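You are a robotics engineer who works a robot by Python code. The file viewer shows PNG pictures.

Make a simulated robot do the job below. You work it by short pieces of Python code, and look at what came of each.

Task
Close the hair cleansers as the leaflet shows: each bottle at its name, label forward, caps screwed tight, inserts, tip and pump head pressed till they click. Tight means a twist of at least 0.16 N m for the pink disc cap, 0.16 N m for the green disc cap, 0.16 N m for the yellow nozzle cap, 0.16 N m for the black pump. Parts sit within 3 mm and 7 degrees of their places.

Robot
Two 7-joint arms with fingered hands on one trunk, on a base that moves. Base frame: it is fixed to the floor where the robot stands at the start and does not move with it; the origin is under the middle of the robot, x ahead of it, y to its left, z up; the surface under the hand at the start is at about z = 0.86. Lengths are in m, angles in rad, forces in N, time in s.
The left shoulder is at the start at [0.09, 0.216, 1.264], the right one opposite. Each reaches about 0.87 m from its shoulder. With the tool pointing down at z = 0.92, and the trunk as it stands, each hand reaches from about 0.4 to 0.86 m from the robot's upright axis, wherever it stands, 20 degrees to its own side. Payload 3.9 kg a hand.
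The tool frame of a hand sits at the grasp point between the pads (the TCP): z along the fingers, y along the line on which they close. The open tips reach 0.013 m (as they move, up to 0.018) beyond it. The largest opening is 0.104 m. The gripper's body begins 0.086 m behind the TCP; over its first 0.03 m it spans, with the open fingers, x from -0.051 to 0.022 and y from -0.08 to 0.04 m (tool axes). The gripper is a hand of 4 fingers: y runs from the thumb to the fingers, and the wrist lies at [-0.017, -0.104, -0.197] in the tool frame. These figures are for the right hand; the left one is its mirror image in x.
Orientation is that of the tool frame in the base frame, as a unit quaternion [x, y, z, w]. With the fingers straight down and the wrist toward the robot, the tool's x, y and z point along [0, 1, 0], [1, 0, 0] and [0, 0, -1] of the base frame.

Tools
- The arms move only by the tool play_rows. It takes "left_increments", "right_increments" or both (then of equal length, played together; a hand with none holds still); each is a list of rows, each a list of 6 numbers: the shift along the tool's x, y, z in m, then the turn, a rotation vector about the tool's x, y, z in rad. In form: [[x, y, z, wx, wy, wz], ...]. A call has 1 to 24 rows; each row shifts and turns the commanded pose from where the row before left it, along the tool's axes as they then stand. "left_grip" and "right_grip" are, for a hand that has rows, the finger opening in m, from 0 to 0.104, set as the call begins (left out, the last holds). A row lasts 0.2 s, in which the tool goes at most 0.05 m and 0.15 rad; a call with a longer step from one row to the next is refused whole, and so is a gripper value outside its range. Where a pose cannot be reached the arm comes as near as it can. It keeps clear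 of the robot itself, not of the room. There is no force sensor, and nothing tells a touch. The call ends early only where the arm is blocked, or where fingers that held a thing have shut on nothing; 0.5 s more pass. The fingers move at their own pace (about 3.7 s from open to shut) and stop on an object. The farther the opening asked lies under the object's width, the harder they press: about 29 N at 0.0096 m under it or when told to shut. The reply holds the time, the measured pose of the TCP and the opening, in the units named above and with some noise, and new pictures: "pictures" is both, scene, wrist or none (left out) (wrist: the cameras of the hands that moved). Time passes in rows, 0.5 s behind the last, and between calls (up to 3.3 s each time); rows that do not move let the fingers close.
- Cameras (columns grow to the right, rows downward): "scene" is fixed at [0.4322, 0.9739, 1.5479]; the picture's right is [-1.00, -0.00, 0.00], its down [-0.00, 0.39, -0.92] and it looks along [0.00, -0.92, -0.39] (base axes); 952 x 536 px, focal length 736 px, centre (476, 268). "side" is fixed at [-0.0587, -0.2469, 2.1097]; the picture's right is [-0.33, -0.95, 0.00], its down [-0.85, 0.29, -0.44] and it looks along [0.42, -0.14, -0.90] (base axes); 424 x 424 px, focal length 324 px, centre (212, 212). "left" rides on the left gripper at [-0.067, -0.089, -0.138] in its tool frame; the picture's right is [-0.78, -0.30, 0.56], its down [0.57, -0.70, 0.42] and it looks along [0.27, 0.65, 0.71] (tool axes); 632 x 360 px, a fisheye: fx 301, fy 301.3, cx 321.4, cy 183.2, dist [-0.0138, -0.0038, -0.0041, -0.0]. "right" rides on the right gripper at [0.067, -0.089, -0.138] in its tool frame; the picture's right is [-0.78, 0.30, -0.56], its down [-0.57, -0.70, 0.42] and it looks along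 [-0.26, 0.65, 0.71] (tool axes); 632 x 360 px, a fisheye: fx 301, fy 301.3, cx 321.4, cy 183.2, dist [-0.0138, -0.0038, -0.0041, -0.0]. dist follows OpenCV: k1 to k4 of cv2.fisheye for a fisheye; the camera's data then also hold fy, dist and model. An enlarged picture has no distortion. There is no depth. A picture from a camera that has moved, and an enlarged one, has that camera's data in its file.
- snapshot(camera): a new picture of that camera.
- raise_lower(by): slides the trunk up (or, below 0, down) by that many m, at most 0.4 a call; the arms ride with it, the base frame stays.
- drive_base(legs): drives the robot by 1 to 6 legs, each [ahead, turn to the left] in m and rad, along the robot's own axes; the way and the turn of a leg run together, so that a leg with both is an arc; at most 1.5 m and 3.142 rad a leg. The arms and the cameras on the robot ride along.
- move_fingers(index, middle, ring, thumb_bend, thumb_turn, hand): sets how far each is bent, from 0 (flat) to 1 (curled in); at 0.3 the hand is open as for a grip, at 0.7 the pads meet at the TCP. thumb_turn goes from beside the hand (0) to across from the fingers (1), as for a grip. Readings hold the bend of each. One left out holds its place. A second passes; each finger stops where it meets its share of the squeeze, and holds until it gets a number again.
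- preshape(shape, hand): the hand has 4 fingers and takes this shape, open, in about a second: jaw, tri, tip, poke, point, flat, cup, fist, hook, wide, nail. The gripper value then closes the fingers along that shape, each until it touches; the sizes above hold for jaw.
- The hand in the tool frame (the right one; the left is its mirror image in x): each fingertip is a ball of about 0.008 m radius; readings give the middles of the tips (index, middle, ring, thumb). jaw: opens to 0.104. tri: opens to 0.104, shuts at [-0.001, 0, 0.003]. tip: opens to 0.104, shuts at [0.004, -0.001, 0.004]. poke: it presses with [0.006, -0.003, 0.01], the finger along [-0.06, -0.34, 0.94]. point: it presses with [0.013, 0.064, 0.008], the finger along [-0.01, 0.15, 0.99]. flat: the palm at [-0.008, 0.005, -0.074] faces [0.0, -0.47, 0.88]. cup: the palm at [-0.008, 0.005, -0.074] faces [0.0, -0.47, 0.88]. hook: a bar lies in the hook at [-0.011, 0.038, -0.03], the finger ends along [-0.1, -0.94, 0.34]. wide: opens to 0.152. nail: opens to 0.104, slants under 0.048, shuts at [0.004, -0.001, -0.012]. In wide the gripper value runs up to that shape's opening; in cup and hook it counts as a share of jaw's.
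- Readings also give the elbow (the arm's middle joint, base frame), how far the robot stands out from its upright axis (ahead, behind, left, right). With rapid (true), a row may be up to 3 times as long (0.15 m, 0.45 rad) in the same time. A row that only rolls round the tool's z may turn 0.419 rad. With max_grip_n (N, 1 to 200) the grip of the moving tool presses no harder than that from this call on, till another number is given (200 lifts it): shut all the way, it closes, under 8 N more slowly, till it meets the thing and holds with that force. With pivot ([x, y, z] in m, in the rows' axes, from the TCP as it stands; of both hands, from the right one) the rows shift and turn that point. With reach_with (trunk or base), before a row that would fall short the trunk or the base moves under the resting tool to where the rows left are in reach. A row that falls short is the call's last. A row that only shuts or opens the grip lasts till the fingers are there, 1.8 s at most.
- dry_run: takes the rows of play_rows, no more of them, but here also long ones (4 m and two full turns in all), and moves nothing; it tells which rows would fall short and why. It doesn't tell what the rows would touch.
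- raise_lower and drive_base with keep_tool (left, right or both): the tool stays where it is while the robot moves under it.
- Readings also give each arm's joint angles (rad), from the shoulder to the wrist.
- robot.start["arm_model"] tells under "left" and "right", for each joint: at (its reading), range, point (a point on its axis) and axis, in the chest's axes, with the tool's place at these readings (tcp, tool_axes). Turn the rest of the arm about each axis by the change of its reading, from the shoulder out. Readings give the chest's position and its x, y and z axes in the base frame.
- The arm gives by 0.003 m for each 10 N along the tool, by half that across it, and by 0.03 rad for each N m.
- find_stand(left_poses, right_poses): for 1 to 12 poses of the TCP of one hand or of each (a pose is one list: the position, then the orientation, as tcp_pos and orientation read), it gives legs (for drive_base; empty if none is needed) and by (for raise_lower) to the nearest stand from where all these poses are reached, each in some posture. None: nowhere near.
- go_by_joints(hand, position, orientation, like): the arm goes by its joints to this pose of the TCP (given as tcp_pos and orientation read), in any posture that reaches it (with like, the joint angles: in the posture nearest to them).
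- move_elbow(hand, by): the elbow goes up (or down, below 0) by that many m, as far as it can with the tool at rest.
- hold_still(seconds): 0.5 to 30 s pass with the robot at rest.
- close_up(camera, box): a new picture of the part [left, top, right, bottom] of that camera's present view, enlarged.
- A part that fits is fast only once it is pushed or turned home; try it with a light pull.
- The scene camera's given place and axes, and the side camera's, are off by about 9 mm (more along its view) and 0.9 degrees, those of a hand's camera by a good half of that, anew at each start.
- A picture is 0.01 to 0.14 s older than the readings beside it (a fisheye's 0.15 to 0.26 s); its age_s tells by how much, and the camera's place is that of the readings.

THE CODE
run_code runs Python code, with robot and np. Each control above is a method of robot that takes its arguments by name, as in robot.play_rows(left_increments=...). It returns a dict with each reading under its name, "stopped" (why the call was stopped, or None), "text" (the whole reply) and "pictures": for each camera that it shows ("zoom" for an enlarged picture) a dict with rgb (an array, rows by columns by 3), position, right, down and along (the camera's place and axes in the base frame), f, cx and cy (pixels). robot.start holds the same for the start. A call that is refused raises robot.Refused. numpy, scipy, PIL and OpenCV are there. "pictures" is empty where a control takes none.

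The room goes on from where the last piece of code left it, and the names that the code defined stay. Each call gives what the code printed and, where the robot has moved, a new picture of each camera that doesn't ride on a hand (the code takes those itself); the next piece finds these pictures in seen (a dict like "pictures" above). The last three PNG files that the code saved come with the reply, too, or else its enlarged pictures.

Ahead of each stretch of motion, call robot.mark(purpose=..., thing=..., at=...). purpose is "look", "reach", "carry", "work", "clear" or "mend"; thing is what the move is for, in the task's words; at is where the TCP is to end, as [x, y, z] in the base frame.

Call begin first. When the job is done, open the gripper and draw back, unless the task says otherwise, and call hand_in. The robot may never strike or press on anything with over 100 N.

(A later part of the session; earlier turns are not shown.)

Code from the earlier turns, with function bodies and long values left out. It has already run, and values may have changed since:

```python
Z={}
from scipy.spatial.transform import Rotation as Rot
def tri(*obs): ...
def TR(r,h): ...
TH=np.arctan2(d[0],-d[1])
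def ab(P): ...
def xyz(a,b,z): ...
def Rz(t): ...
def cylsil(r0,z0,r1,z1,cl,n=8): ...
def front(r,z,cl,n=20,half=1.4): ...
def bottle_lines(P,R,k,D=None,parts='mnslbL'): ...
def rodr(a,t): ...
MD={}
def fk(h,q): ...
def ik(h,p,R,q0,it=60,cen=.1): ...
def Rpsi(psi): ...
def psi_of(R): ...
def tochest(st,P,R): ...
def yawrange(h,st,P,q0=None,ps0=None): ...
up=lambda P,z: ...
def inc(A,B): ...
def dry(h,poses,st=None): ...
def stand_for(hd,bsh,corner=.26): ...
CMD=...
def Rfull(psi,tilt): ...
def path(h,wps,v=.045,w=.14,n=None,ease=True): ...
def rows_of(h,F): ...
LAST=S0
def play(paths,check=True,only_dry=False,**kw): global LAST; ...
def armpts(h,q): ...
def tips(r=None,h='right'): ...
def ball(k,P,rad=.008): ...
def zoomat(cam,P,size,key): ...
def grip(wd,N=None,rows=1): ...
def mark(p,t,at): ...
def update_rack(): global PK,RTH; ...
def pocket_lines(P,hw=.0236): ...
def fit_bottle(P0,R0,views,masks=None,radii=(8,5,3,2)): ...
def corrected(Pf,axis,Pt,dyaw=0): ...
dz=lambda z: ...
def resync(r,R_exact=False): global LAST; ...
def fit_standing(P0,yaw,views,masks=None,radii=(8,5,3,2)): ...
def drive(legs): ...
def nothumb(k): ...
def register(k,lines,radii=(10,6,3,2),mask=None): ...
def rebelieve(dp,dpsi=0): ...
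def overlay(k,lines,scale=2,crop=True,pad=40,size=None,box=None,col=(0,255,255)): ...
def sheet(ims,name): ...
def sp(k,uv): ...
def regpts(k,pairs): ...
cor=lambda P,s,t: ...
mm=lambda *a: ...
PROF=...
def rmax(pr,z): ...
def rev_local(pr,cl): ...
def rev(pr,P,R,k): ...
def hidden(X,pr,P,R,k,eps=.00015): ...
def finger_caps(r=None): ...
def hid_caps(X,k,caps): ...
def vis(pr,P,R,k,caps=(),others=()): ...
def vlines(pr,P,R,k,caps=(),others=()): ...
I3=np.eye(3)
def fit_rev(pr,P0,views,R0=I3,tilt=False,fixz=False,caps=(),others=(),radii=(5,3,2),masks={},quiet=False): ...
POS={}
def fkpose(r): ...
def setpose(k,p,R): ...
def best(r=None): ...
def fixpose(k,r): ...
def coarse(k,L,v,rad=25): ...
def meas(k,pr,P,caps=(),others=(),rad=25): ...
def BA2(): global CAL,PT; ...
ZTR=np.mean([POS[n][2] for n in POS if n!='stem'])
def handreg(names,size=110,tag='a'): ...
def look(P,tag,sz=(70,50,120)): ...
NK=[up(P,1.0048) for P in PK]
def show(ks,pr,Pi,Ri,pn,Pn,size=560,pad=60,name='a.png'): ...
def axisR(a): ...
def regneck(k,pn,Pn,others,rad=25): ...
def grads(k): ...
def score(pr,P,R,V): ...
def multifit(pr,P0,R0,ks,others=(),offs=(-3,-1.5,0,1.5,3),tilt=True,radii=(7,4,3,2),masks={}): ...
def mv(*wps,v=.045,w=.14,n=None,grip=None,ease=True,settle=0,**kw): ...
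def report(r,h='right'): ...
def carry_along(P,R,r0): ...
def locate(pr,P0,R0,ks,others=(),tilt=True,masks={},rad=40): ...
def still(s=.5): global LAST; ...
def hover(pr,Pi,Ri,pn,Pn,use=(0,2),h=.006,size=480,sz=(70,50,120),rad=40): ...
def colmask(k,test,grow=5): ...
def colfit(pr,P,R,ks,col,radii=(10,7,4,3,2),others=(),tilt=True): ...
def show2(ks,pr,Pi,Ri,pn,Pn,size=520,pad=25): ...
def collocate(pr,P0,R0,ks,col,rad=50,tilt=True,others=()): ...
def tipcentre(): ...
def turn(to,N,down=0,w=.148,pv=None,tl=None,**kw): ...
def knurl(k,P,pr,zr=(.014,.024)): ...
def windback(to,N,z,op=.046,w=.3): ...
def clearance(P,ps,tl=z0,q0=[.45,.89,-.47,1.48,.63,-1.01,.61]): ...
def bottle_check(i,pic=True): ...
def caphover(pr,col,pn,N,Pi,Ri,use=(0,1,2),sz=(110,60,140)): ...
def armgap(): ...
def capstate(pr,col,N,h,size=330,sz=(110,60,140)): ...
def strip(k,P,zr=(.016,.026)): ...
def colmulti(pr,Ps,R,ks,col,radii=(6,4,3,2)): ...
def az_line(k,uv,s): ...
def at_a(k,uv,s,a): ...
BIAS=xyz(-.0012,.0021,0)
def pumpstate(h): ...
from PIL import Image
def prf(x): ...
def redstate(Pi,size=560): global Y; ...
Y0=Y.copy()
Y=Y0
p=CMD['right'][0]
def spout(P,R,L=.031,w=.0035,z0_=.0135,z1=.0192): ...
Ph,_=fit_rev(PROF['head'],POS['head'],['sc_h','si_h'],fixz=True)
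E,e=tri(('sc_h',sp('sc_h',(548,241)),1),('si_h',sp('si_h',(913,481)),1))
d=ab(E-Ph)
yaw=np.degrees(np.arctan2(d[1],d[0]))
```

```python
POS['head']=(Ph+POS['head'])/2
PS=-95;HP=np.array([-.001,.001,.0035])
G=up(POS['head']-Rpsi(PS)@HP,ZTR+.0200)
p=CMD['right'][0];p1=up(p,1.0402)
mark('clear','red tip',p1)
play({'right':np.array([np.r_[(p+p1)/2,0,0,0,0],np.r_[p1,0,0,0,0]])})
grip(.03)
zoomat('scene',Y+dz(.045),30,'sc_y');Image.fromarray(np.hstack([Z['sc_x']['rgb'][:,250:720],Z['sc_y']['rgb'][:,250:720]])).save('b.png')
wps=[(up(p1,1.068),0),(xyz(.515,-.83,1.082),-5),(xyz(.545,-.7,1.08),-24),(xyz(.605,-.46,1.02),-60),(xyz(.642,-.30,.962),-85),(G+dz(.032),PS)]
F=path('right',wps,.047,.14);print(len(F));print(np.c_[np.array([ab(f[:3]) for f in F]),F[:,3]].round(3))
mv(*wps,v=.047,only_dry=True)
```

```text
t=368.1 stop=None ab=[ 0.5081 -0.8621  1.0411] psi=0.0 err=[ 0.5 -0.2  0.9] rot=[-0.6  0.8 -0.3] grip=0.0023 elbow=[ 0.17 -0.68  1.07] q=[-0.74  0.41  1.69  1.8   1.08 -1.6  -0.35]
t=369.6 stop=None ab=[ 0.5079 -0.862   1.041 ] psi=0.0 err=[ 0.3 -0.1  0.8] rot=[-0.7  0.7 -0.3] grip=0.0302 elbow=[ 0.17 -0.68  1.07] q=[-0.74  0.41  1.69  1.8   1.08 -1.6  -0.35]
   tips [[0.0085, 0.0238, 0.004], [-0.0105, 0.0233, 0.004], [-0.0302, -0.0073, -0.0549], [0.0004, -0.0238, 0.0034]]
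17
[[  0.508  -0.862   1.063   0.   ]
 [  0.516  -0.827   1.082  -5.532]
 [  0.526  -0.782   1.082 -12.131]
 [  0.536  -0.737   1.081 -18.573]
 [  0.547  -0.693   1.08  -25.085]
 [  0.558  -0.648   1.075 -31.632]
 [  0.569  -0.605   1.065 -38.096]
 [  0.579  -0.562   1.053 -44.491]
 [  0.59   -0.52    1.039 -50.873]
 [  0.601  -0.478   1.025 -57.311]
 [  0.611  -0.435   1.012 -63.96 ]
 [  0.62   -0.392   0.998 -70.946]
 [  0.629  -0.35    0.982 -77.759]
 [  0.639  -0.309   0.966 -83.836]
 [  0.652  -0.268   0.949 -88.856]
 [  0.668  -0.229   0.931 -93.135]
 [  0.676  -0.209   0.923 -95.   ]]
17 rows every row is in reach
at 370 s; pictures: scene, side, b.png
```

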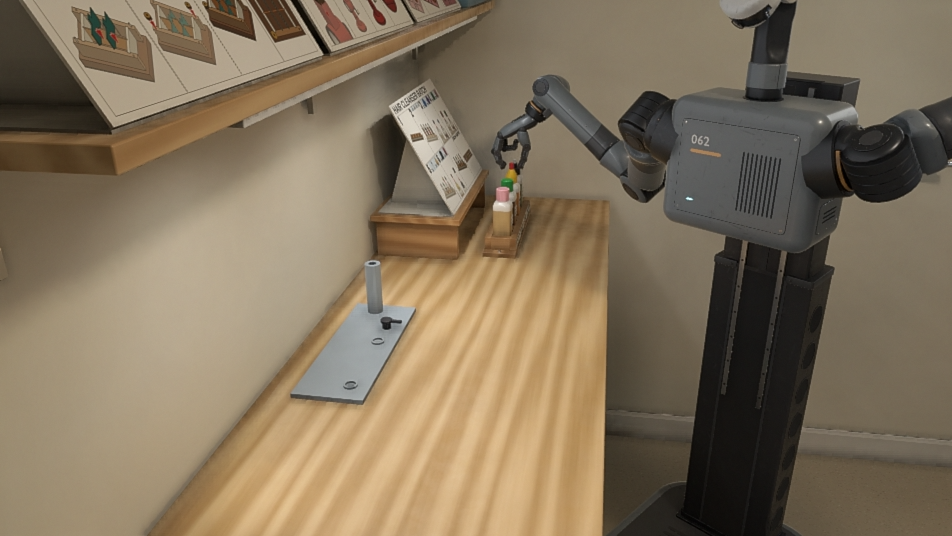

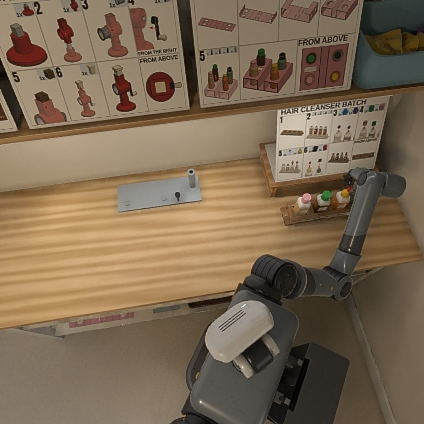

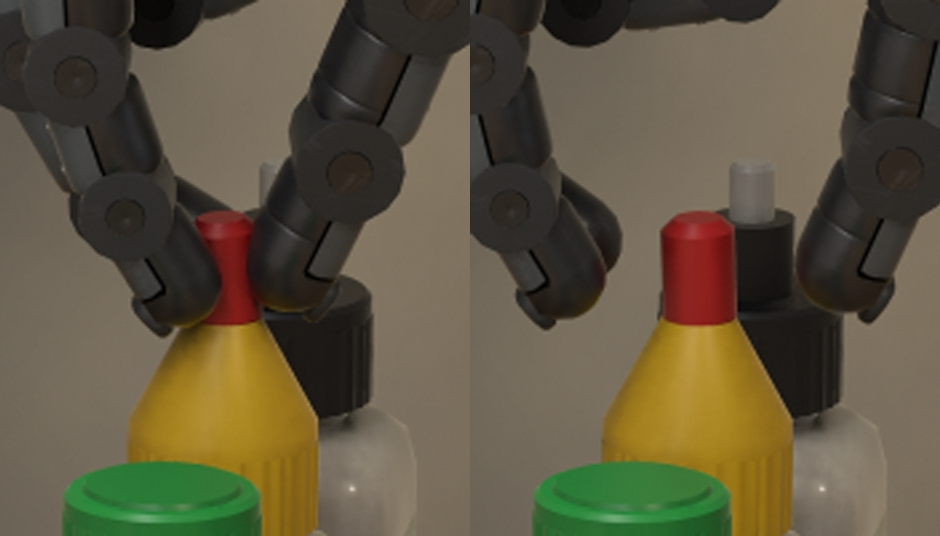

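```python
mark('reach','pump head',G)
mv(*wps,v=.047,grip=.042)
still()
T,ims=handreg(['head'],size=120)
print('true-cmd',ab(T-CMD['right'][0])*1000)
zoomat('scene',POS['head']+dz(.03),150,'sc_a');zoomat('side',POS['head']+dz(.03),60,'si_a')
tp=tips()+T-TR(LAST,'right')[0]
sheet(ims+[overlay(k,[ball(k,tp[i]) for i in(0,1,3)]+vlines(PROF['head'],POS['head'],I3,k),size=480,pad=80) for k in('sc_a','si_a')],'a.png')
# the pump, now in free view
zoomat('scene',NK[3]+dz(.012),70,'sc_p');zoomat('side',NK[3]+dz(.012),40,'si_p')
PU,_=fit_rev(PROF['pump'],NK[3]-dz(.013),['sc_p','si_p'],radii=(8,5,3,2),others=[(PROF['yel'],Y,I3),(PROF['red'],Y+dz(.037),I3)]);print('pump',ab(PU))
sheet([overlay(k,vlines(PROF['pump'],PU,I3,k),size=400,pad=30) for k in('sc_p','si_p')],'b.png')
```

```text
t=373.7 stop=None ab=[ 0.6753 -0.2088  0.9225] psi=-95.1 err=[-0.6  0.5 -0.1] rot=[2.4 1.5 0.9] grip=0.0413 elbow=[ 0.48 -0.39  1.18] q=[ 0.9   1.06 -1.    1.22  1.25 -2.    2.9 ]
t=374.2 stop=None ab=[ 0.6751 -0.209   0.9216] psi=-95.0 err=[-0.8  0.3 -0.9] rot=[4.  1.4 0.2] grip=0.0413 elbow=[ 0.48 -0.4   1.18] q=[ 0.9   1.07 -1.    1.22  1.25 -2.    2.9 ]
shift [ 0.4825 -0.0672 -0.1857] res [np.float64(0.03)]
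true-cmd [-0.2718  0.261  -1.1345]
  fit n 279 med px 0.53
pump [ 0.5078 -0.9379  0.9936]
at 374 s; pictures: scene, side, a.png, b.png
```

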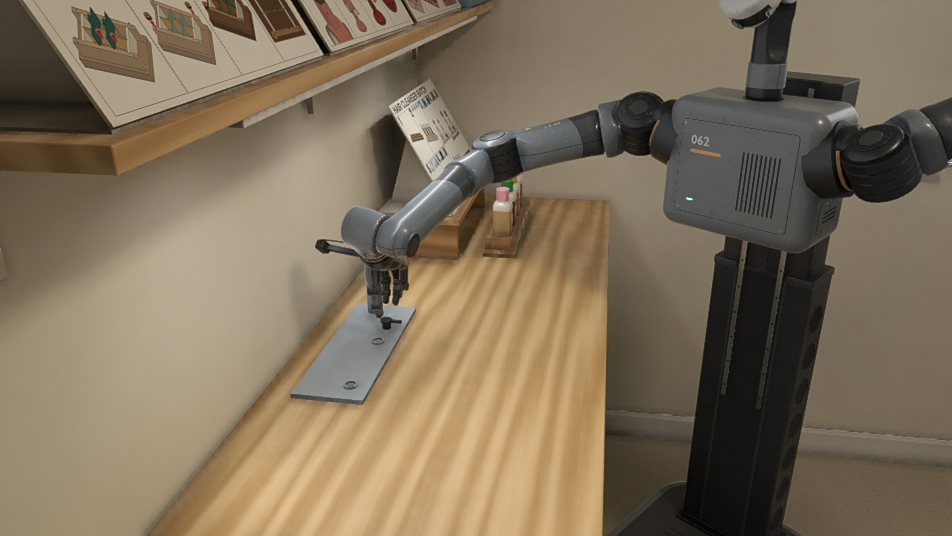

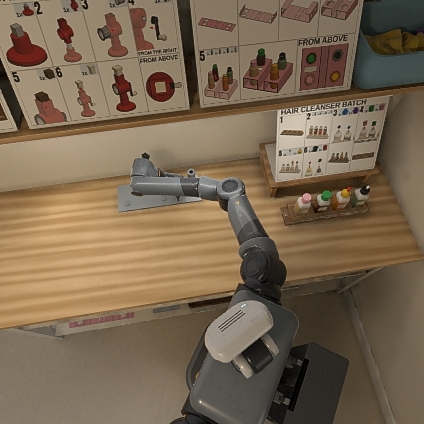

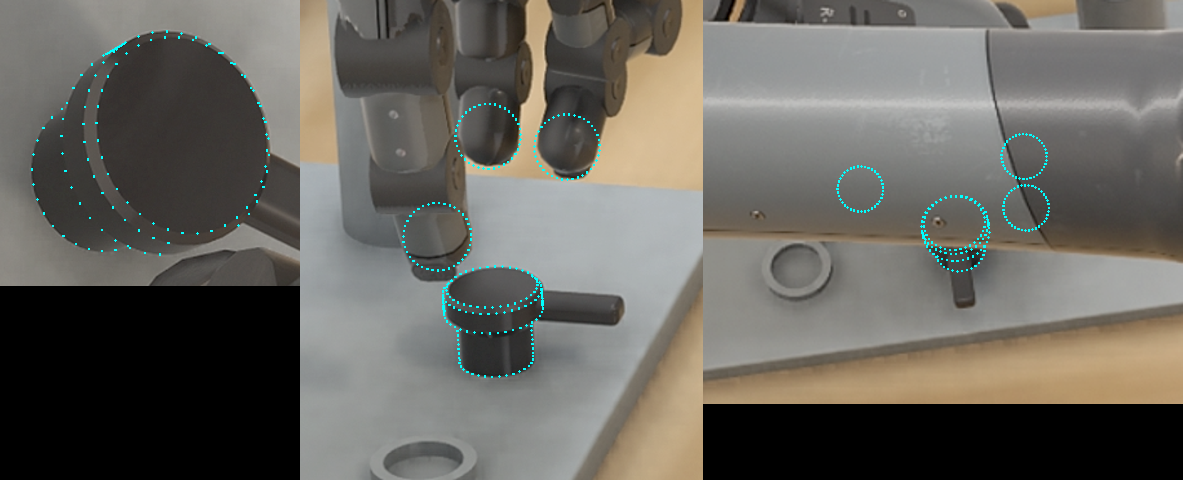

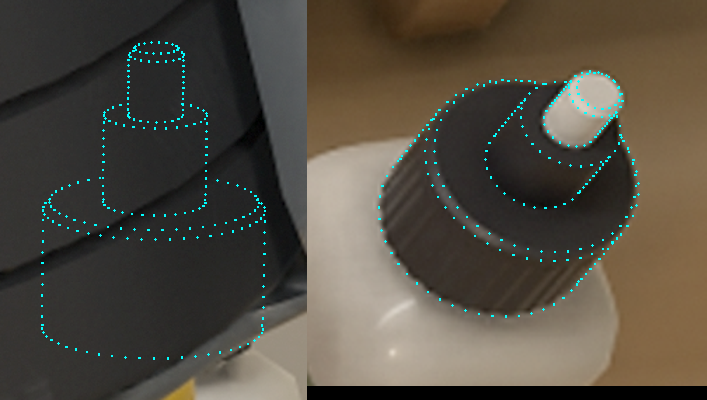

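```python
G=up(POS['head']-Rpsi(PS)@HP,ZTR+.0200)+xyz(.0001,-.0002,0)
mv((G,PS),n=4,grip=.036,settle=1)
still()
T,ims=handreg(['head'],size=130)
print('true-cmd',ab(T-CMD['right'][0])*1000,'head in tool',best()[1].T@(POS['head']-T)*1000)
zoomat('scene',POS['head']+dz(.015),80,'sc_a');zoomat('side',POS['head']+dz(.015),40,'si_a')
tp=tips()+T-TR(LAST,'right')[0];print(LAST['right_fingertips'],(tp[:,2]-ZTR)*1000)
sheet(ims+[overlay(k,[ball(k,tp[i]) for i in(0,1,3)]+vlines(PROF['head'],POS['head'],I3,k),size=480,pad=80) for k in('sc_a','si_a')],'a.png')
```

```text
t=375.5 stop=None ab=[ 0.6755 -0.2095  0.8895] psi=-95.0 err=[-0.5  0.  -1.1] rot=[3.4 1.  0.4] grip=0.0366 elbow=[ 0.47 -0.39  1.17] q=[ 0.87  1.02 -1.02  1.16  1.22 -1.94  2.88]
t=376.0 stop=None ab=[ 0.6755 -0.2096  0.8895] psi=-95.0 err=[-0.5 -0.  -1.1] rot=[3.4 1.  0.4] grip=0.0366 elbow=[ 0.47 -0.39  1.17] q=[ 0.87  1.02 -1.02  1.16  1.22 -1.94  2.88]
shift [-0.0405  0.051  -0.0078] res [np.float64(0.0)]
true-cmd [-0.5442  0.0326 -1.1024] head in tool [-0.5914  0.859  18.8942]
[[0.0097, 0.0263, 0.0046], [-0.0113, 0.0268, 0.0036], [-0.0302, -0.0073, -0.0549], [0.0004, -0.0262, 0.0032]] [14.2008 15.1679 73.7836 15.8089]
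at 376 s; pictures: scene, side, a.png
```

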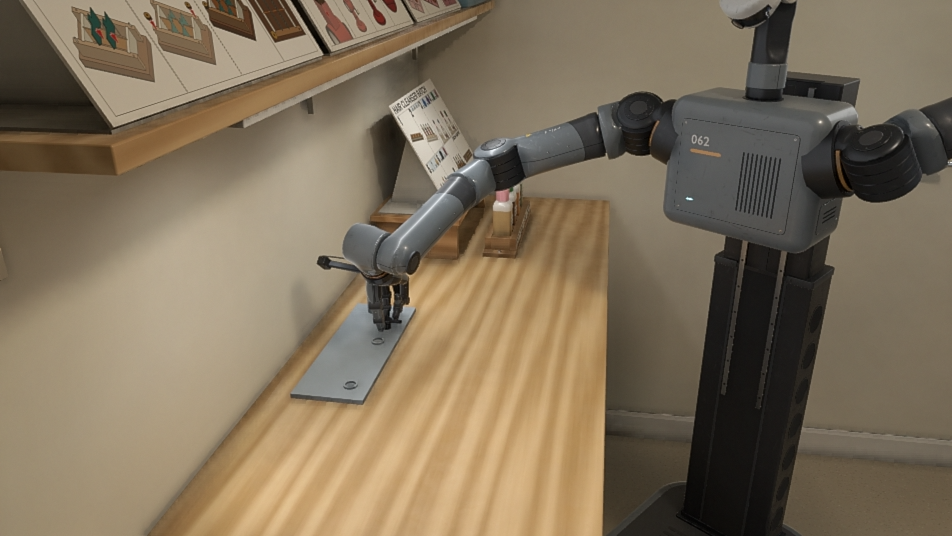

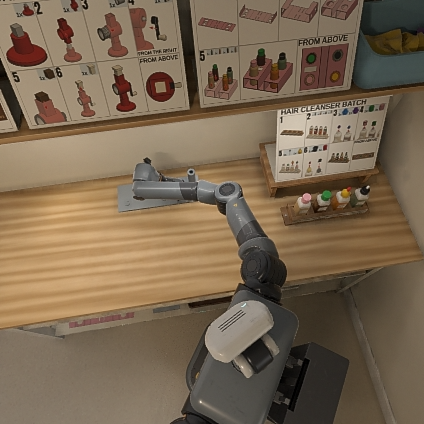

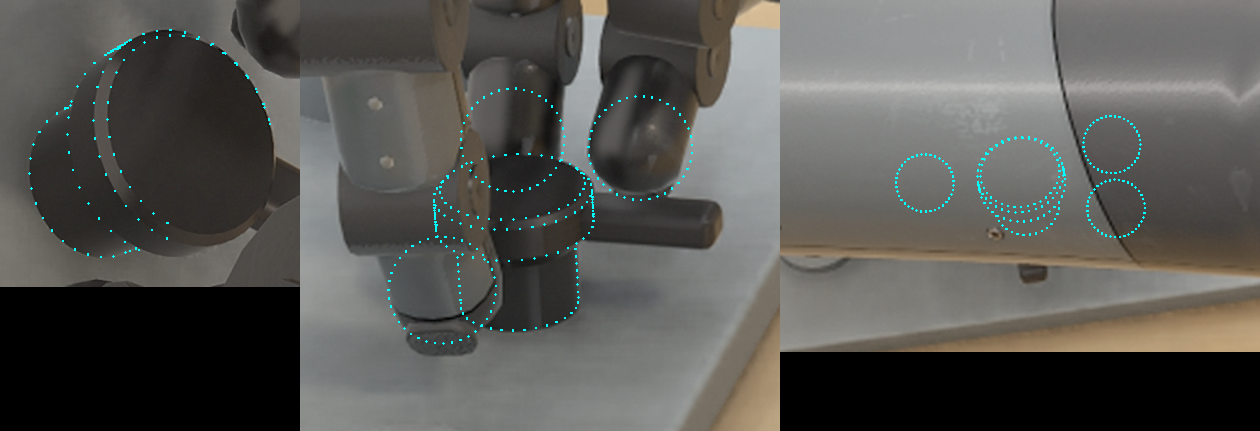

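```python
p,R=CMD['right'];G2=p+xyz(.0002,0,.0006)
r=play({'right':np.array([np.r_[G2,PS,0,0,0]]*3)},right_grip=0.,max_grip_n=7)
still()
print(LAST['right_fingertips'],tipcentre())
T,ims=handreg(['head'],size=150)
HIN=best()[1].T@(POS['head']-T);print('head in tool',HIN*1000)
zoomat('scene',POS['head']+dz(.015),80,'sc_a');zoomat('side',POS['head']+dz(.015),40,'si_a')
Rh=Rz(np.radians(yaw)+TH)
sheet([overlay(k,vlines(PROF['head'],POS['head'],I3,k)+spout(POS['head'],Rh),size=480,pad=60) for k in('r_ahead','sc_a','si_a')],'a.png')
RGRIP=LAST
```

```text
t=377.9 stop=None ab=[ 0.6756 -0.2091  0.8914] psi=-95.0 err=[-0.6  0.5  0.2] rot=[4.4 1.6 0.4] grip=0.0167 elbow=[ 0.47 -0.39  1.16] q=[ 0.88  1.02 -1.02  1.16  1.22 -1.95  2.88]
t=378.4 stop=None ab=[ 0.6756 -0.2091  0.8915] psi=-95.0 err=[-0.6  0.5  0.3] rot=[4.6 2.6 0.4] grip=0.0159 elbow=[ 0.47 -0.39  1.16] q=[ 0.88  1.02 -1.02  1.16  1.22 -1.95  2.88]
[[0.008, 0.0157, 0.0052], [-0.0112, 0.016, 0.0041], [-0.0297, -0.0056, -0.0613], [0.0004, -0.0182, 0.0018]] [-0.0018  0.0001]
shift [ 0.4607 -0.2632 -0.0996] res [np.float64(0.03)]
head in tool [-1.2184  1.1062 20.7764]
at 378 s; pictures: scene, side, a.png
```

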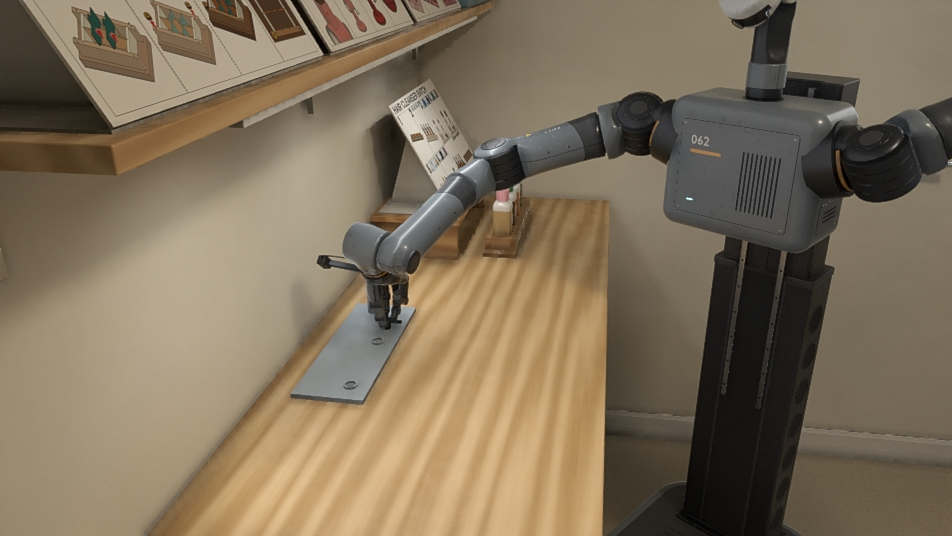

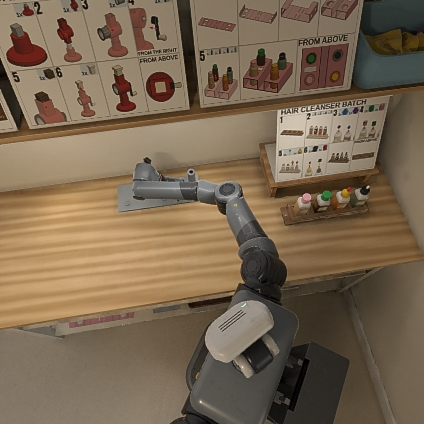

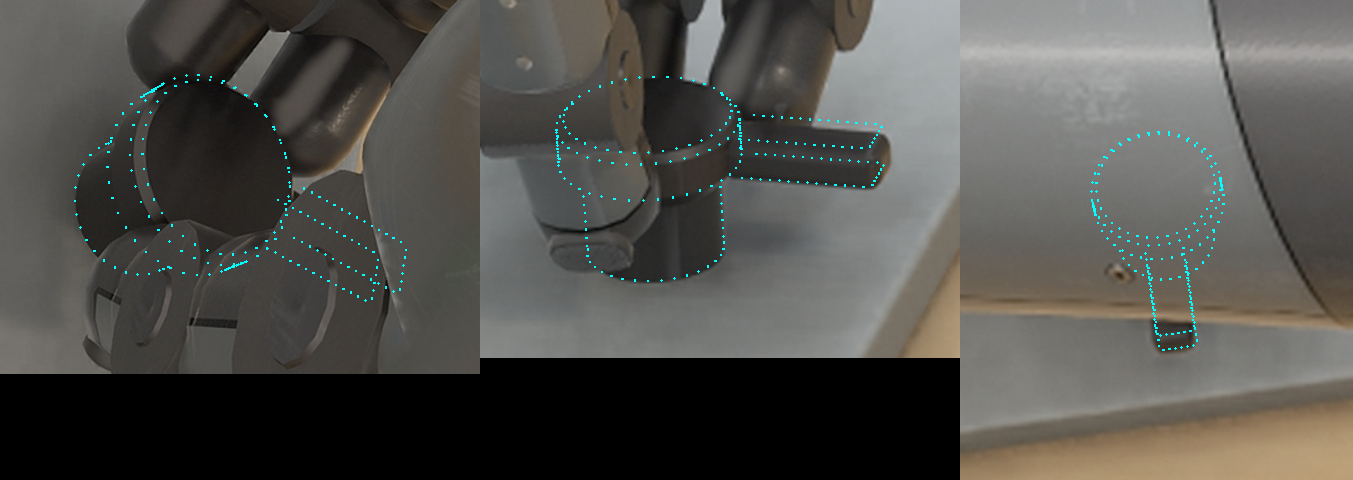

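```python
PU=xyz(.5083,-.9394,.9915)
H=PU+dz(.042+.007)-BIAS-Rpsi(PS)@HIN
mark('carry','pump head',H-dz(.017))
mv((CMD['right'][0]+dz(.015),PS),n=2,settle=1)
print(LAST['right_fingertips'],tipcentre())
Pc,Rc=carry_along(POS['head'],Rh,RGRIP)
zoomat('scene',Pc+dz(.015),80,'sc_a');zoomat('side',Pc+dz(.015),40,'si_a');zoomat('right',Pc+dz(.015),150,'r_a')
sheet([overlay(k,vlines(PROF['head'],Pc,I3,k)+spout(Pc,Rc),size=480,pad=60) for k in('r_a','sc_a','si_a')],'a.png')
wps=[(xyz(.668,-.222,.932),PS),(xyz(.64,-.30,.975),PS),(xyz(.60,-.46,1.045),PS),(xyz(.548,-.7,1.095),PS),(xyz(.518,-.87,1.092),PS),(H+xyz(.001,.008,.016),PS),(H,PS)]
F=path('right',wps,.046,.14);print(len(F));print(np.c_[np.array([ab(f[:3]) for f in F]),F[:,3]].round(3))
mv(*wps,v=.046,only_dry=True)
```

```text
t=379.2 stop=None ab=[ 0.675  -0.2084  0.9057] psi=-94.9 err=[-1.2  1.1 -0.5] rot=[ 4.7  0.3 -1.1] grip=0.0153 elbow=[ 0.48 -0.39  1.17] q=[ 0.88  1.04 -1.    1.19  1.23 -1.97  2.89]
[[0.008, 0.0157, 0.0052], [-0.0112, 0.016, 0.0041], [-0.0297, -0.0056, -0.0613], [0.0004, -0.0182, 0.0018]] [-0.0018  0.0001]
19
[[  0.67   -0.218   0.926 -95.   ]
 [  0.656  -0.251   0.953 -95.   ]
 [  0.643  -0.29    0.97  -95.   ]
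 [  0.632  -0.329   0.99  -95.   ]
 [  0.621  -0.369   1.009 -95.   ]
 [  0.612  -0.409   1.027 -95.   ]
 [  0.602  -0.45    1.042 -95.   ]
 [  0.593  -0.492   1.055 -95.   ]
 [  0.583  -0.534   1.067 -95.   ]
 [  0.573  -0.577   1.078 -95.   ]
 [  0.564  -0.62    1.087 -95.   ]
 [  0.555  -0.664   1.093 -95.   ]
 [  0.546  -0.708   1.095 -95.   ]
 [  0.538  -0.752   1.095 -95.   ]
 [  0.529  -0.797   1.094 -95.   ]
 [  0.522  -0.841   1.093 -95.   ]
 [  0.516  -0.886   1.091 -95.   ]
 [  0.512  -0.929   1.08  -95.   ]
 [  0.511  -0.941   1.061 -95.   ]]
19 rows right hand would fall short: row 11, 12, 13, 14, 15, 16, 17, 18 (row 11: joint 2 at its end (1 is at the shoulder); short by 0.039 m and 0.0 rad; another posture of the arm reaches the last pose; with reach_with the robot looks for a place from which the rows are in reach)
at 379 s; pictures: scene, side, a.png
```

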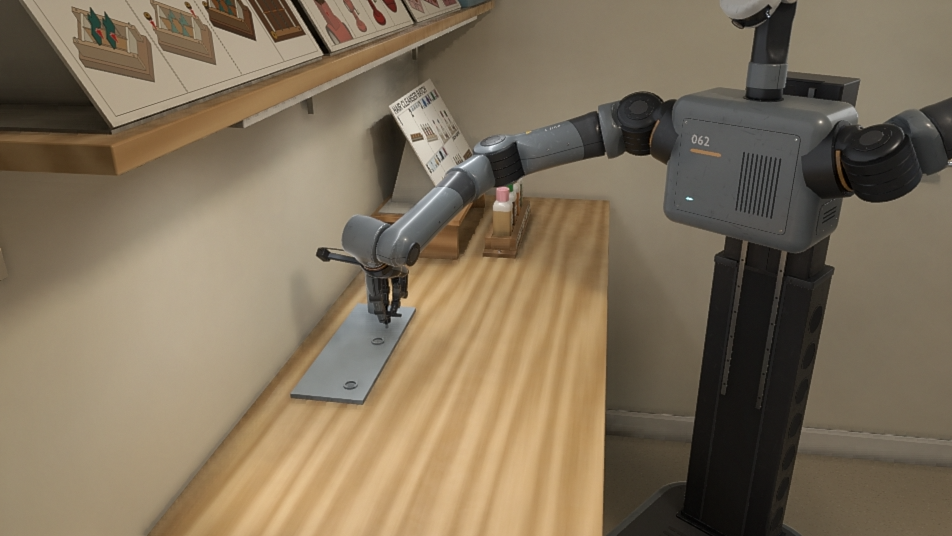

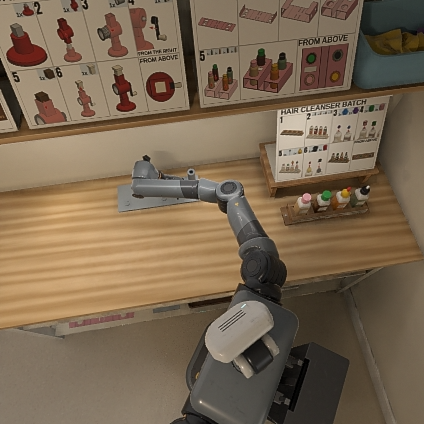

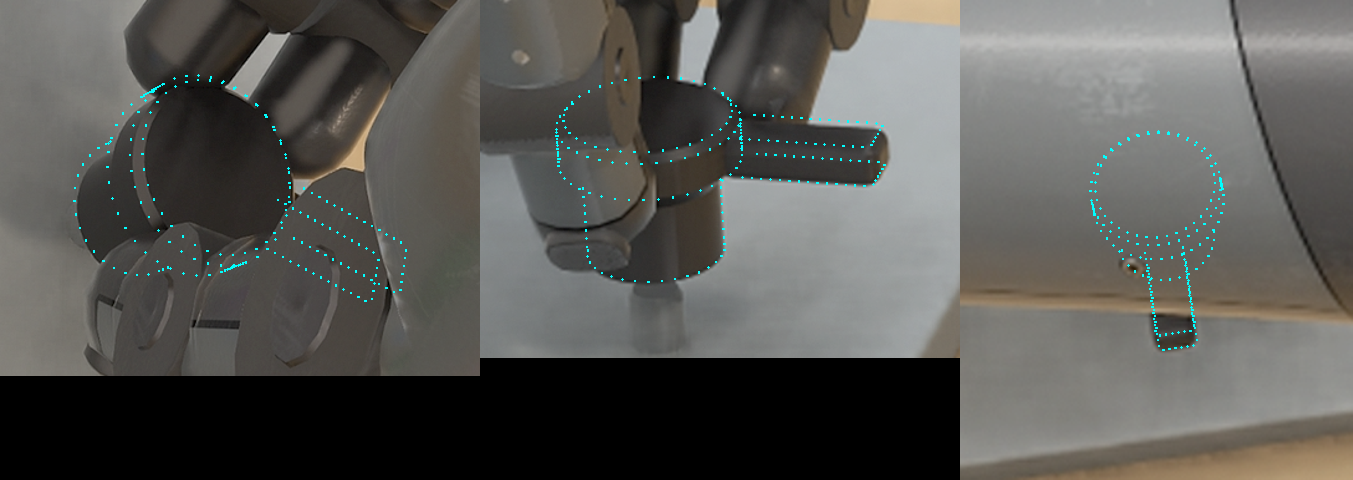

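```python
def cw(m,a=0,zz=0): 
    d=m-PS
    return [(xyz(.668,-.222,.932),PS+d*.08),(xyz(.643,-.30,.97),PS+d*.4),(xyz(.61+a,-.46,1.03+zz),PS+d*.9),(xyz(.555+a*.7,-.7,1.088),PS+d),(xyz(.52,-.87,1.092),PS+d*.4),(H+xyz(.001,.008,.016),PS+d*.08),(H,PS)]
for m,a,zz in((-95,.05,-.02),(-85,0,0),(-85,.03,0),(-75,0,0),(-75,.03,0),(-65,0,0),(-55,0,0),(-45,0,0)):
    print(m,a,zz,end=' ');mv(*cw(m,a,zz),v=.046,only_dry=True)
print([(j['range']) for j in robot.start['arm_model']['right']['joints']] if 'joints' in robot.start['arm_model']['right'] else robot.start['arm_model']['right'])
```

```text
-95 0.05 -0.02 19 rows right hand would fall short: row 12, 13, 14, 15, 16, 17, 18 (row 12: joint 2 at its end (1 is at the shoulder); short by 0.021 m and 0.0 rad; another posture of the arm reaches the last pose; with reach_with the robot looks for a place from which the rows are in reach)
-85 0 0 19 rows right hand would fall short: row 10, 11, 12, 13, 14, 15, 16, 17, 18 (row 10: joint 2 at its end (1 is at the shoulder); short by 0.004 m and 0.0 rad; another posture of the arm reaches the last pose; with reach_with the robot looks for a place from which the rows are in reach)
-85 0.03 0 19 rows right hand would fall short: row 11, 12, 13, 14, 15, 16, 17, 18 (row 11: joint 2 at its end (1 is at the shoulder); short by 0.021 m and 0.0 rad; another posture of the arm reaches the last pose; with reach_with the robot looks for a place from which the rows are in reach)
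-75 0 0 19 rows right hand would fall short: row 10, 11, 12, 13, 14, 15, 16, 17, 18 (row 10: joint 2 at its end (1 is at the shoulder); short by 0.023 m and 0.0 rad; another posture of the arm reaches the last pose; with reach_with the robot looks for a place from which the rows are in reach)
-75 0.03 0 19 rows right hand would fall short: row 11, 12, 13, 14, 15, 16, 17 (row 11: joint 2 at its end (1 is at the shoulder); short by 0.043 m and 0.0 rad; another posture of the arm reaches the last pose; with reach_with the robot looks for a place from which the rows are in reach)
-65 0 0 19 rows right hand would fall short: row 10, 11, 12, 13, 14, 15, 16, 17 (row 10: joint 2 at its end (1 is at the shoulder); short by 0.042 m and 0.017 rad; another posture of the arm reaches the last pose; with reach_with the robot looks for a place from which the rows are in reach)
-55 0 0 19 rows right hand would fall short: row 9, 10, 11, 12, 13, 14, 15, 16, 17 (row 9: joint 2 at its end (1 is at the shoulder); short by 0.021 m and 0.0 rad; another posture of the arm reaches the last pose; with reach_with the robot looks for a place from which the rows are in reach)
-45 0 0 20 rows right hand would fall short: row 9, 10, 11, 12, 13, 14, 15, 16, 17 (row 9: joint 2 at its end (1 is at the shoulder); short by 0.038 m and 0.017 rad; another posture of the arm reaches the last pose; with reach_with the robot looks for a place from which the rows are in reach)
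{'at': [-0.20263, 0.94597, 0.81489, 2.34852, 1.23499, -1.75266, 0.23754], 'range': [[-1.15192, 2.96706], [-0.40143, 2.56563], [-2.56563, 2.56563], [0.03491, 2.51327], [-2.86234, 2.86234], [-2.00713, 2.00713], [-3.00197, 3.00197]], 'point': [[0.0698, -0.1533, 0.0001], [0.0657, -0.2227, 0.0005], [0.0517, -0.2927, -0.0489], [0.0418, -0.4699, -0.1507], [0.1257, -0.4715, -0.0748], [0.2889, -0.4777, 0.1007], [0.322, -0.4777, 0.0568]], 'axis': [[0.0, -0.9553, 0.2957], [-0.9796, 0.0595, 0.1922], [-0.1607, -0.8064, -0.5692], [-0.6297, -0.3603, 0.6882], [0.6543, 0.2316, 0.7199], [0.1879, -0.9719, 0.1418], [0.602, -0.0001, -0.7985]], 'slides': [False, False, False, False, False, False, False], 'tcp': [0.3934, -0.4609, -0.0958], 'tool_axes': [[-0.0001, 1.0, -0.0002], [1.0, 0.0001, 0.0002], [0.0002, -0.0002, -1.0]]}
at 379 s; pictures: scene, side
```

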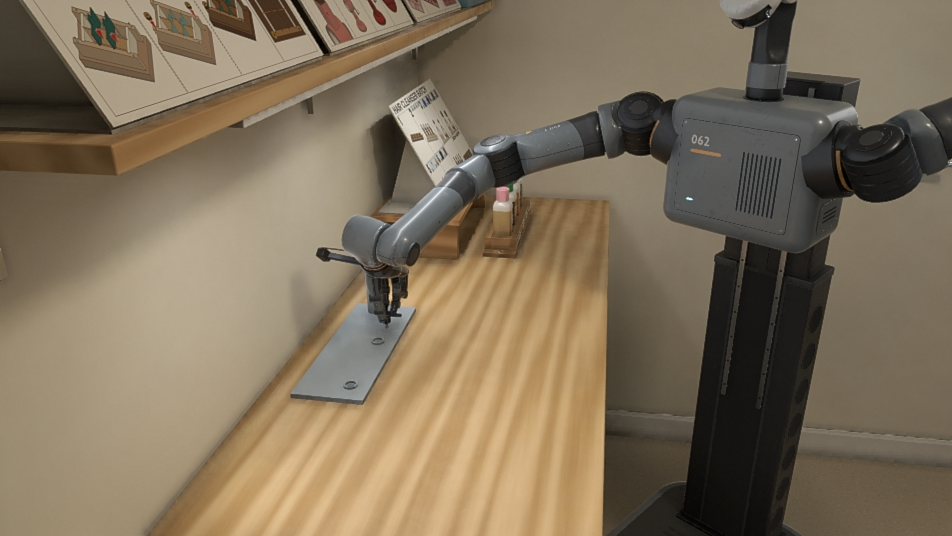

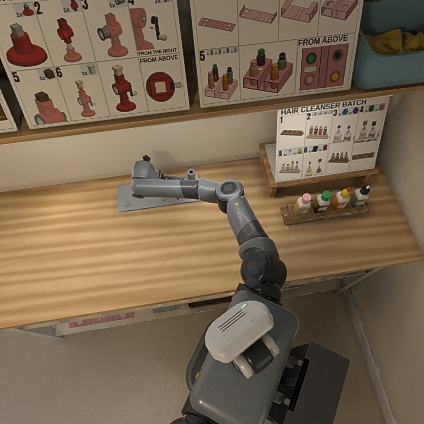

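```python
def okpath(wps,v=.046,w=.14):
    F=path('right',wps,v,w)
    Fd=F if len(F)<=24 else np.r_[F[1:-1:2],F[-1:]]
    t=robot.dry_run(right_increments=rows_of('right',Fd))['text'].split('\n')[0]
    return len(F),t[:130]
def cw2(m,z1,z2,a1=.61,f=.5):
    d=m-PS
    return [(xyz(.664,-.228,.917),PS+d*.12),(xyz(.64,-.31,z1),PS+d*f),(xyz(a1,-.46,z2),PS+d),(xyz(.56,-.66,1.075),PS+d),(xyz(.52,-.87,1.092),PS+d*.35),(H+xyz(.001,.008,.016),PS+d*.06),(H,PS)]
for m in(-95,-80,-65,-50):
    for z1,z2 in((.925,.95),(.94,.99)):
        for a1 in(.61,.65):
            print(m,z1,z2,a1,okpath(cw2(m,z1,z2,a1)))
print(robot.dry_run(right_increments=rows_of('right',path('right',cw2(-65,.925,.95)[:3],.046,.14)))['text'][:900])
```

```text
-95 0.925 0.95 0.61 (19, 'right hand would fall short: row 11, 12, 13, 14, 15, 16, 17, 18 (row 11: joint 2 at its end (1 is at the shoulder); short by 0.021')
-95 0.925 0.95 0.65 (19, 'right hand would fall short: row 11, 12, 13, 14, 15, 16, 17, 18 (row 11: joint 2 at its end (1 is at the shoulder); short by 0.01 ')
-95 0.94 0.99 0.61 (19, 'right hand would fall short: row 11, 12, 13, 14, 15, 16, 17, 18 (row 11: joint 2 at its end (1 is at the shoulder); short by 0.028')
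-95 0.94 0.99 0.65 (19, 'right hand would fall short: row 11, 12, 13, 14, 15, 16, 17, 18 (row 11: joint 2 at its end (1 is at the shoulder); short by 0.016')
-80 0.925 0.95 0.61 (19, 'right hand would fall short: row 10, 11, 12, 13, 14, 15, 16, 17, 18 (row 10: joint 2 at its end (1 is at the shoulder); short by 0')
-80 0.925 0.95 0.65 (19, 'right hand would fall short: row 11, 12, 13, 14, 15, 16, 17, 18 (row 11: joint 2 at its end (1 is at the shoulder); short by 0.039')
-80 0.94 0.99 0.61 (19, 'right hand would fall short: row 10, 11, 12, 13, 14, 15, 16, 17, 18 (row 10: joint 2 at its end (1 is at the shoulder); short by 0')
-80 0.94 0.99 0.65 (19, 'right hand would fall short: row 11, 12, 13, 14, 15, 16, 17, 18 (row 11: joint 2 at its end (1 is at the shoulder); short by 0.043')
-65 0.925 0.95 0.61 (19, 'right hand would fall short: row 10, 11, 12, 13, 14, 15, 16, 17 (row 10: joint 2 at its end (1 is at the shoulder); short by 0.033')
-65 0.925 0.95 0.65 (19, 'right hand would fall short: row 10, 11, 12, 13, 14, 15, 16, 17 (row 10: joint 2 at its end (1 is at the shoulder); short by 0.018')
-65 0.94 0.99 0.61 (19, 'right hand would fall short: row 10, 11, 12, 13, 14, 15, 16, 17 (row 10: joint 2 at its end (1 is at the shoulder); short by 0.042')
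-65 0.94 0.99 0.65 (19, 'right hand would fall short: row 10, 11, 12, 13, 14, 15, 16, 17 (row 10: joint 2 at its end (1 is at the shoulder); short by 0.025')
-50 0.925 0.95 0.61 (20, 'right hand would fall short: row 10, 11, 12, 13, 14, 15, 16, 17 (row 10: joint 2 at its end (1 is at the shoulder); short by 0.03 ')
-50 0.925 0.95 0.65 (20, 'right hand would fall short: row 10, 11, 12, 13, 14, 15, 16 (row 10: joint 2 at its end (1 is at the shoulder); short by 0.012 m a')
-50 0.94 0.99 0.61 (20, 'right hand would fall short: row 10, 11, 12, 13, 14, 15, 16, 17 (row 10: joint 2 at its end (1 is at the shoulder); short by 0.044')
-50 0.94 0.99 0.65 (20, 'right hand would fall short: row 10, 11, 12, 13, 14, 15, 16 (row 10: joint 2 at its end (1 is at the shoulder); short by 0.025 m a')
every row is in reach
right fingertips at the last pose, as now bent (base frame): [[0.534, -0.57, 0.945], [0.516, -0.575, 0.946], [0.492, -0.559, 1.012], [0.518, -0.54, 0.947]]
at 379 s; pictures: scene, side
```

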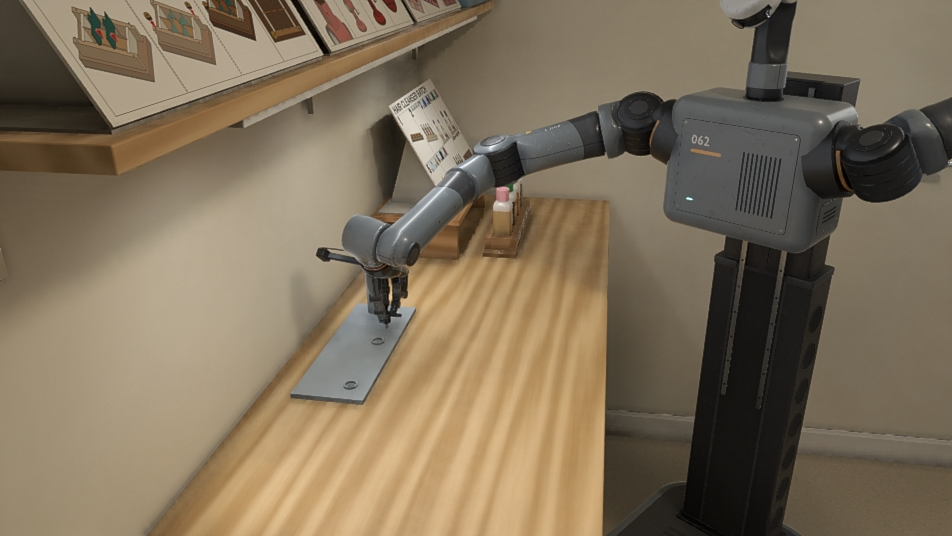

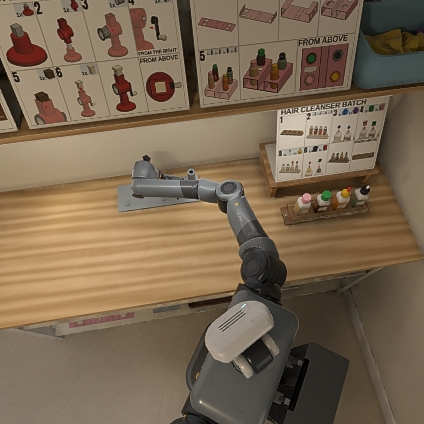

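```python
from scipy.optimize import least_squares
cC=np.array(LAST['chest position']);RC=np.array(LAST['chest axes']).T;RG_=np.array(MD['right'][1])
def elb(q): return RC@fk('right',q)[2][3]+cC
def res(q,P,R):
    p,Rr,J,A=fk('right',q);return np.r_[(RC@p+cC-P),.3*Rot.from_matrix(RC@Rr@R.T).as_rotvec()]
def lowest(P,ps,q0):
    R=Rpsi(ps);s=least_squares(lambda q:np.r_[res(q,P,R)*100,(elb(q)[2]-.9)],np.clip(q0,RG_[:,0]+.02,RG_[:,1]-.02),bounds=(RG_[:,0]+.01,RG_[:,1]-.01))
    return s.x,np.linalg.norm(res(s.x,P,R))
def follow(q,F):
    out=[]
    for f in F:
        P,R=f[:3],Rpsi(f[3]);q1=np.clip(q,RG_[:,0]+.006,RG_[:,1]-.006)
        s=least_squares(lambda x:np.r_[res(x,P,R)*100,(x-q1)*.3],q1,bounds=(RG_[:,0]+.005,RG_[:,1]-.005));q=s.x;out.append((q,np.linalg.norm(res(q,P,R))))
    return out
q0=np.array(LAST['right_joint angles']);print(ab(elb(q0)))
for P in (xyz(.668,-.222,.92),xyz(.64,-.31,.93),xyz(.62,-.42,.96),xyz(.61,-.46,1.03),xyz(.58,-.56,1.06),xyz(.55,-.7,1.088),xyz(.52,-.87,1.09),H):
    s=''
    for ps in(-95,-80,-65,-50):
        q,e=lowest(P,ps,np.array([.3,.3,.3,1.6,.3,-1.5,1.5]));s+=f' | {ps}: {ab(elb(q)).round(2)} q2={q[1]:.2f} {"" if e<.001 else "X"}'
    print(ab(P).round(2),s)
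for q,e in follow(q0,path('right',wps,.046,.14)): print(q.round(2),ab(elb(q)).round(2),round(e,4))
```

```text
[ 0.4755 -0.391   1.1729]
[ 0.67 -0.22  0.92]  | -95: [ 0.34 -0.25  1.08] q2=0.11  | -80: [ 0.34 -0.28  1.04] q2=0.13  | -65: [ 0.34 -0.33  1.02] q2=0.24  | -50: [ 0.32 -0.34  1.  ] q2=0.20 
[ 0.64 -0.31  0.93]  | -95: [ 0.31 -0.27  1.03] q2=-0.00  | -80: [ 0.3  -0.31  1.  ] q2=0.04  | -65: [ 0.3  -0.36  0.98] q2=0.15  | -50: [ 0.29 -0.39  0.97] q2=0.15 
[ 0.62 -0.42  0.96]  | -95: [ 0.3  -0.3   1.01] q2=0.03  | -80: [ 0.29 -0.35  0.98] q2=0.06  | -65: [ 0.28 -0.41  0.97] q2=0.15  | -50: [ 0.26 -0.42  0.96] q2=0.12 
[ 0.61 -0.46  1.03]  | -95: [ 0.33 -0.29  1.03] q2=0.09  | -80: [ 0.32 -0.32  1.  ] q2=0.10  | -65: [ 0.31 -0.36  0.99] q2=0.13  | -50: [ 0.3  -0.41  0.97] q2=0.18 
[ 0.58 -0.56  1.06]  | -95: [ 0.35 -0.34  1.02] q2=0.23  | -80: [ 0.34 -0.37  1.  ] q2=0.22  | -65: [ 0.32 -0.39  0.99] q2=0.22  | -50: [ 0.31 -0.42  0.98] q2=0.23 
[ 0.55 -0.7   1.09]  | -95: [ 0.38 -0.44  1.02] q2=0.50  | -80: [ 0.36 -0.46  1.01] q2=0.47  | -65: [ 0.35 -0.48  1.  ] q2=0.45  | -50: [ 0.23 -0.64  1.03] q2=0.47 
[ 0.52 -0.87  1.09]  | -95: [ 0.34 -0.59  1.04] q2=0.70  | -80: [ 0.32 -0.6   1.03] q2=0.65  | -65: [ 0.31 -0.6   1.03] q2=0.62  | -50: [ 0.3  -0.61  1.03] q2=0.61 
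[ 0.51 -0.94  1.06]  | -95: [ 0.32 -0.62  1.06] q2=0.73  | -80: [ 0.31 -0.62  1.05] q2=0.68  | -65: [ 0.3  -0.63  1.04] q2=0.66  | -50: [ 0.29 -0.63  1.05] q2=0.65 
[ 0.89  1.12 -1.01  1.29  1.29 -2.    2.92] [ 0.48 -0.41  1.19] 0.0
[ 0.86  1.3  -1.02  1.51  1.4  -2.    2.99] [ 0.49 -0.45  1.22] 0.0
[ 0.74  1.44 -0.91  1.68  1.44 -2.    3.  ] [ 0.48 -0.49  1.23] 0.0045
[ 0.55  1.58 -0.73  1.82  1.48 -2.    3.  ] [ 0.47 -0.53  1.25] 0.0043
[ 0.48  1.78 -0.72  1.95  1.6  -1.9   2.99] [ 0.45 -0.56  1.3 ] 0.0
[ 0.45  1.99 -0.77  2.05  1.69 -1.77  2.94] [ 0.42 -0.58  1.35] 0.0
[ 0.46  2.19 -0.86  2.13  1.76 -1.65  2.86] [ 0.39 -0.59  1.39] 0.0
[ 0.48  2.35 -0.96  2.2   1.79 -1.54  2.77] [ 0.36 -0.59  1.43] 0.0
[ 0.5   2.49 -1.07  2.25  1.79 -1.45  2.67] [ 0.32 -0.59  1.45] 0.0
[ 0.81  2.56 -1.35  2.28  1.66 -1.52  2.58] [ 0.29 -0.63  1.43] 0.0002
[ 1.07  2.56 -1.58  2.22  1.52 -1.66  2.5 ] [ 0.29 -0.66  1.4 ] 0.0215
[ 0.95  2.56 -1.57  2.12  1.55 -1.58  2.4 ] [ 0.29 -0.65  1.41] 0.0429
[ 0.74  2.56 -1.56  2.02  1.62 -1.4   2.29] [ 0.29 -0.63  1.43] 0.0575
[ 0.4   2.56 -1.53  1.92  1.81 -1.11  2.14] [ 0.31 -0.59  1.46] 0.0626
[-0.19  2.56 -1.44  1.81  2.34 -0.69  1.75] [ 0.36 -0.52  1.46] 0.0532
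[-0.53  2.56 -1.41  1.75  2.86 -0.52  1.32] [ 0.39 -0.49  1.45] 0.0271
[-0.48  2.55 -1.5   1.76  2.86 -0.46  1.27] [ 0.38 -0.5   1.45] 0.0
[-0.39  2.42 -1.61  1.62  2.86 -0.46  1.2 ] [ 0.39 -0.53  1.43] 0.0
[-0.38  2.35 -1.62  1.58  2.85 -0.43  1.21] [ 0.39 -0.55  1.42] 0.0
at 379 s; pictures: none, as the robot has not moved
```

```python
def selfmotion(P,ps,q,n=14,st=.16):
    R=Rpsi(ps);q=least_squares(lambda x:np.r_[res(x,P,R)*100,(x-q)*.3],q).x;out=[];prev=None
    for i in range(n):
        out.append(q.copy());Jm=np.stack([(res(q+1e-5*np.eye(7)[j],P,R)-res(q,P,R))/1e-5 for j in range(7)],1);nv=np.linalg.svd(Jm)[2][-1]
        if (prev is None and elb(q+.01*nv)[2]>elb(q)[2]) or (prev is not None and nv@prev<0): nv=-nv
        prev=nv;q1=q+st*nv;q=least_squares(lambda x:np.r_[res(x,P,R)*100,(x-q1)*.3],q1).x
    return np.array(out)
for P,ps in((CMD['right'][0],-95),(xyz(.64,-.31,.91),-95),(xyz(.64,-.31,.92),-80),(xyz(.62,-.40,.93),-95),(xyz(.62,-.40,.93),-80),(xyz(.62,-.40,.95),-65),(xyz(.64,-.31,.95),-65)):
    S=selfmotion(P,ps,q0,16,.2);print(ab(P).round(2),ps,'\n  z',np.array([elb(q)[2] for q in S]).round(2),'\n  q6',S[:,5].round(2),'\n  q7',S[:,6].round(2))
```

```text
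[ 0.68 -0.21  0.91] -95 
  z [1.17 1.16 1.14 1.12 1.11 1.1  1.09 1.08 1.07 1.07 1.07 1.07 1.07 1.07 1.07 1.08] 
  q6 [-1.98 -2.03 -2.08 -2.12 -2.15 -2.18 -2.19 -2.2  -2.2  -2.19 -2.17 -2.15 -2.12 -2.08 -2.05 -2.01] 
  q7 [2.88 2.86 2.82 2.77 2.72 2.66 2.59 2.53 2.46 2.4  2.34 2.28 2.23 2.18 2.14 2.11]
[ 0.64 -0.31  0.91] -95 
  z [1.22 1.2  1.18 1.15 1.13 1.11 1.09 1.07 1.05 1.04 1.03 1.02 1.01 1.01 1.01 1.  ] 
  q6 [-1.88 -1.94 -2.   -2.07 -2.14 -2.2  -2.25 -2.29 -2.32 -2.34 -2.35 -2.34 -2.33 -2.31 -2.28 -2.24] 
  q7 [3.02 3.01 2.98 2.95 2.91 2.86 2.79 2.71 2.63 2.54 2.45 2.36 2.27 2.19 2.11 2.03]
[ 0.64 -0.31  0.92] -80 
  z [1.23 1.22 1.2  1.18 1.15 1.13 1.1  1.08 1.06 1.05 1.03 1.02 1.01 1.   1.   0.99] 
  q6 [-1.82 -1.87 -1.93 -1.99 -2.05 -2.12 -2.17 -2.22 -2.25 -2.27 -2.28 -2.28 -2.27 -2.25 -2.22 -2.18] 
  q7 [2.85 2.83 2.8  2.77 2.73 2.67 2.6  2.52 2.44 2.35 2.26 2.16 2.07 1.98 1.89 1.81]
[ 0.62 -0.4   0.93] -95 
  z [1.3  1.29 1.28 1.27 1.26 1.24 1.22 1.19 1.16 1.13 1.1  1.08 1.06 1.04 1.03 1.02] 
  q6 [-1.67 -1.69 -1.71 -1.75 -1.79 -1.85 -1.93 -2.01 -2.1  -2.18 -2.25 -2.3  -2.34 -2.37 -2.39 -2.39] 
  q7 [3.   3.   3.   3.   2.99 2.98 2.96 2.93 2.89 2.83 2.76 2.68 2.59 2.5  2.4  2.3 ]
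[ 0.62 -0.4   0.93] -80 
  z [1.31 1.31 1.3  1.3  1.29 1.27 1.26 1.23 1.2  1.17 1.14 1.11 1.08 1.06 1.04 1.02] 
  q6 [-1.58 -1.59 -1.61 -1.63 -1.66 -1.7  -1.76 -1.84 -1.93 -2.02 -2.09 -2.16 -2.21 -2.24 -2.27 -2.28] 
  q7 [2.85 2.85 2.84 2.84 2.83 2.82 2.8  2.77 2.73 2.67 2.61 2.53 2.44 2.35 2.25 2.15]
[ 0.62 -0.4   0.95] -65 
  z [1.33 1.33 1.33 1.33 1.33 1.33 1.33 1.33 1.33 1.33 1.33 1.33 1.32 1.31 1.29 1.26] 
  q6 [-1.49 -1.49 -1.49 -1.49 -1.5  -1.5  -1.5  -1.5  -1.51 -1.51 -1.51 -1.52 -1.53 -1.56 -1.62 -1.71] 
  q7 [2.68 2.67 2.67 2.67 2.67 2.67 2.67 2.67 2.67 2.66 2.66 2.66 2.65 2.64 2.61 2.55]
[ 0.64 -0.31  0.95] -65 
  z [1.26 1.25 1.24 1.22 1.19 1.17 1.14 1.11 1.09 1.07 1.05 1.03 1.02 1.01 1.   0.99] 
  q6 [-1.74 -1.78 -1.83 -1.88 -1.95 -2.01 -2.08 -2.13 -2.18 -2.21 -2.23 -2.23 -2.23 -2.22 -2.19 -2.16] 
  q7 [2.66 2.65 2.63 2.6  2.56 2.5  2.44 2.36 2.28 2.19 2.09 2.   1.9  1.8  1.71 1.62]
at 379 s; pictures: none, as the robot has not moved
```

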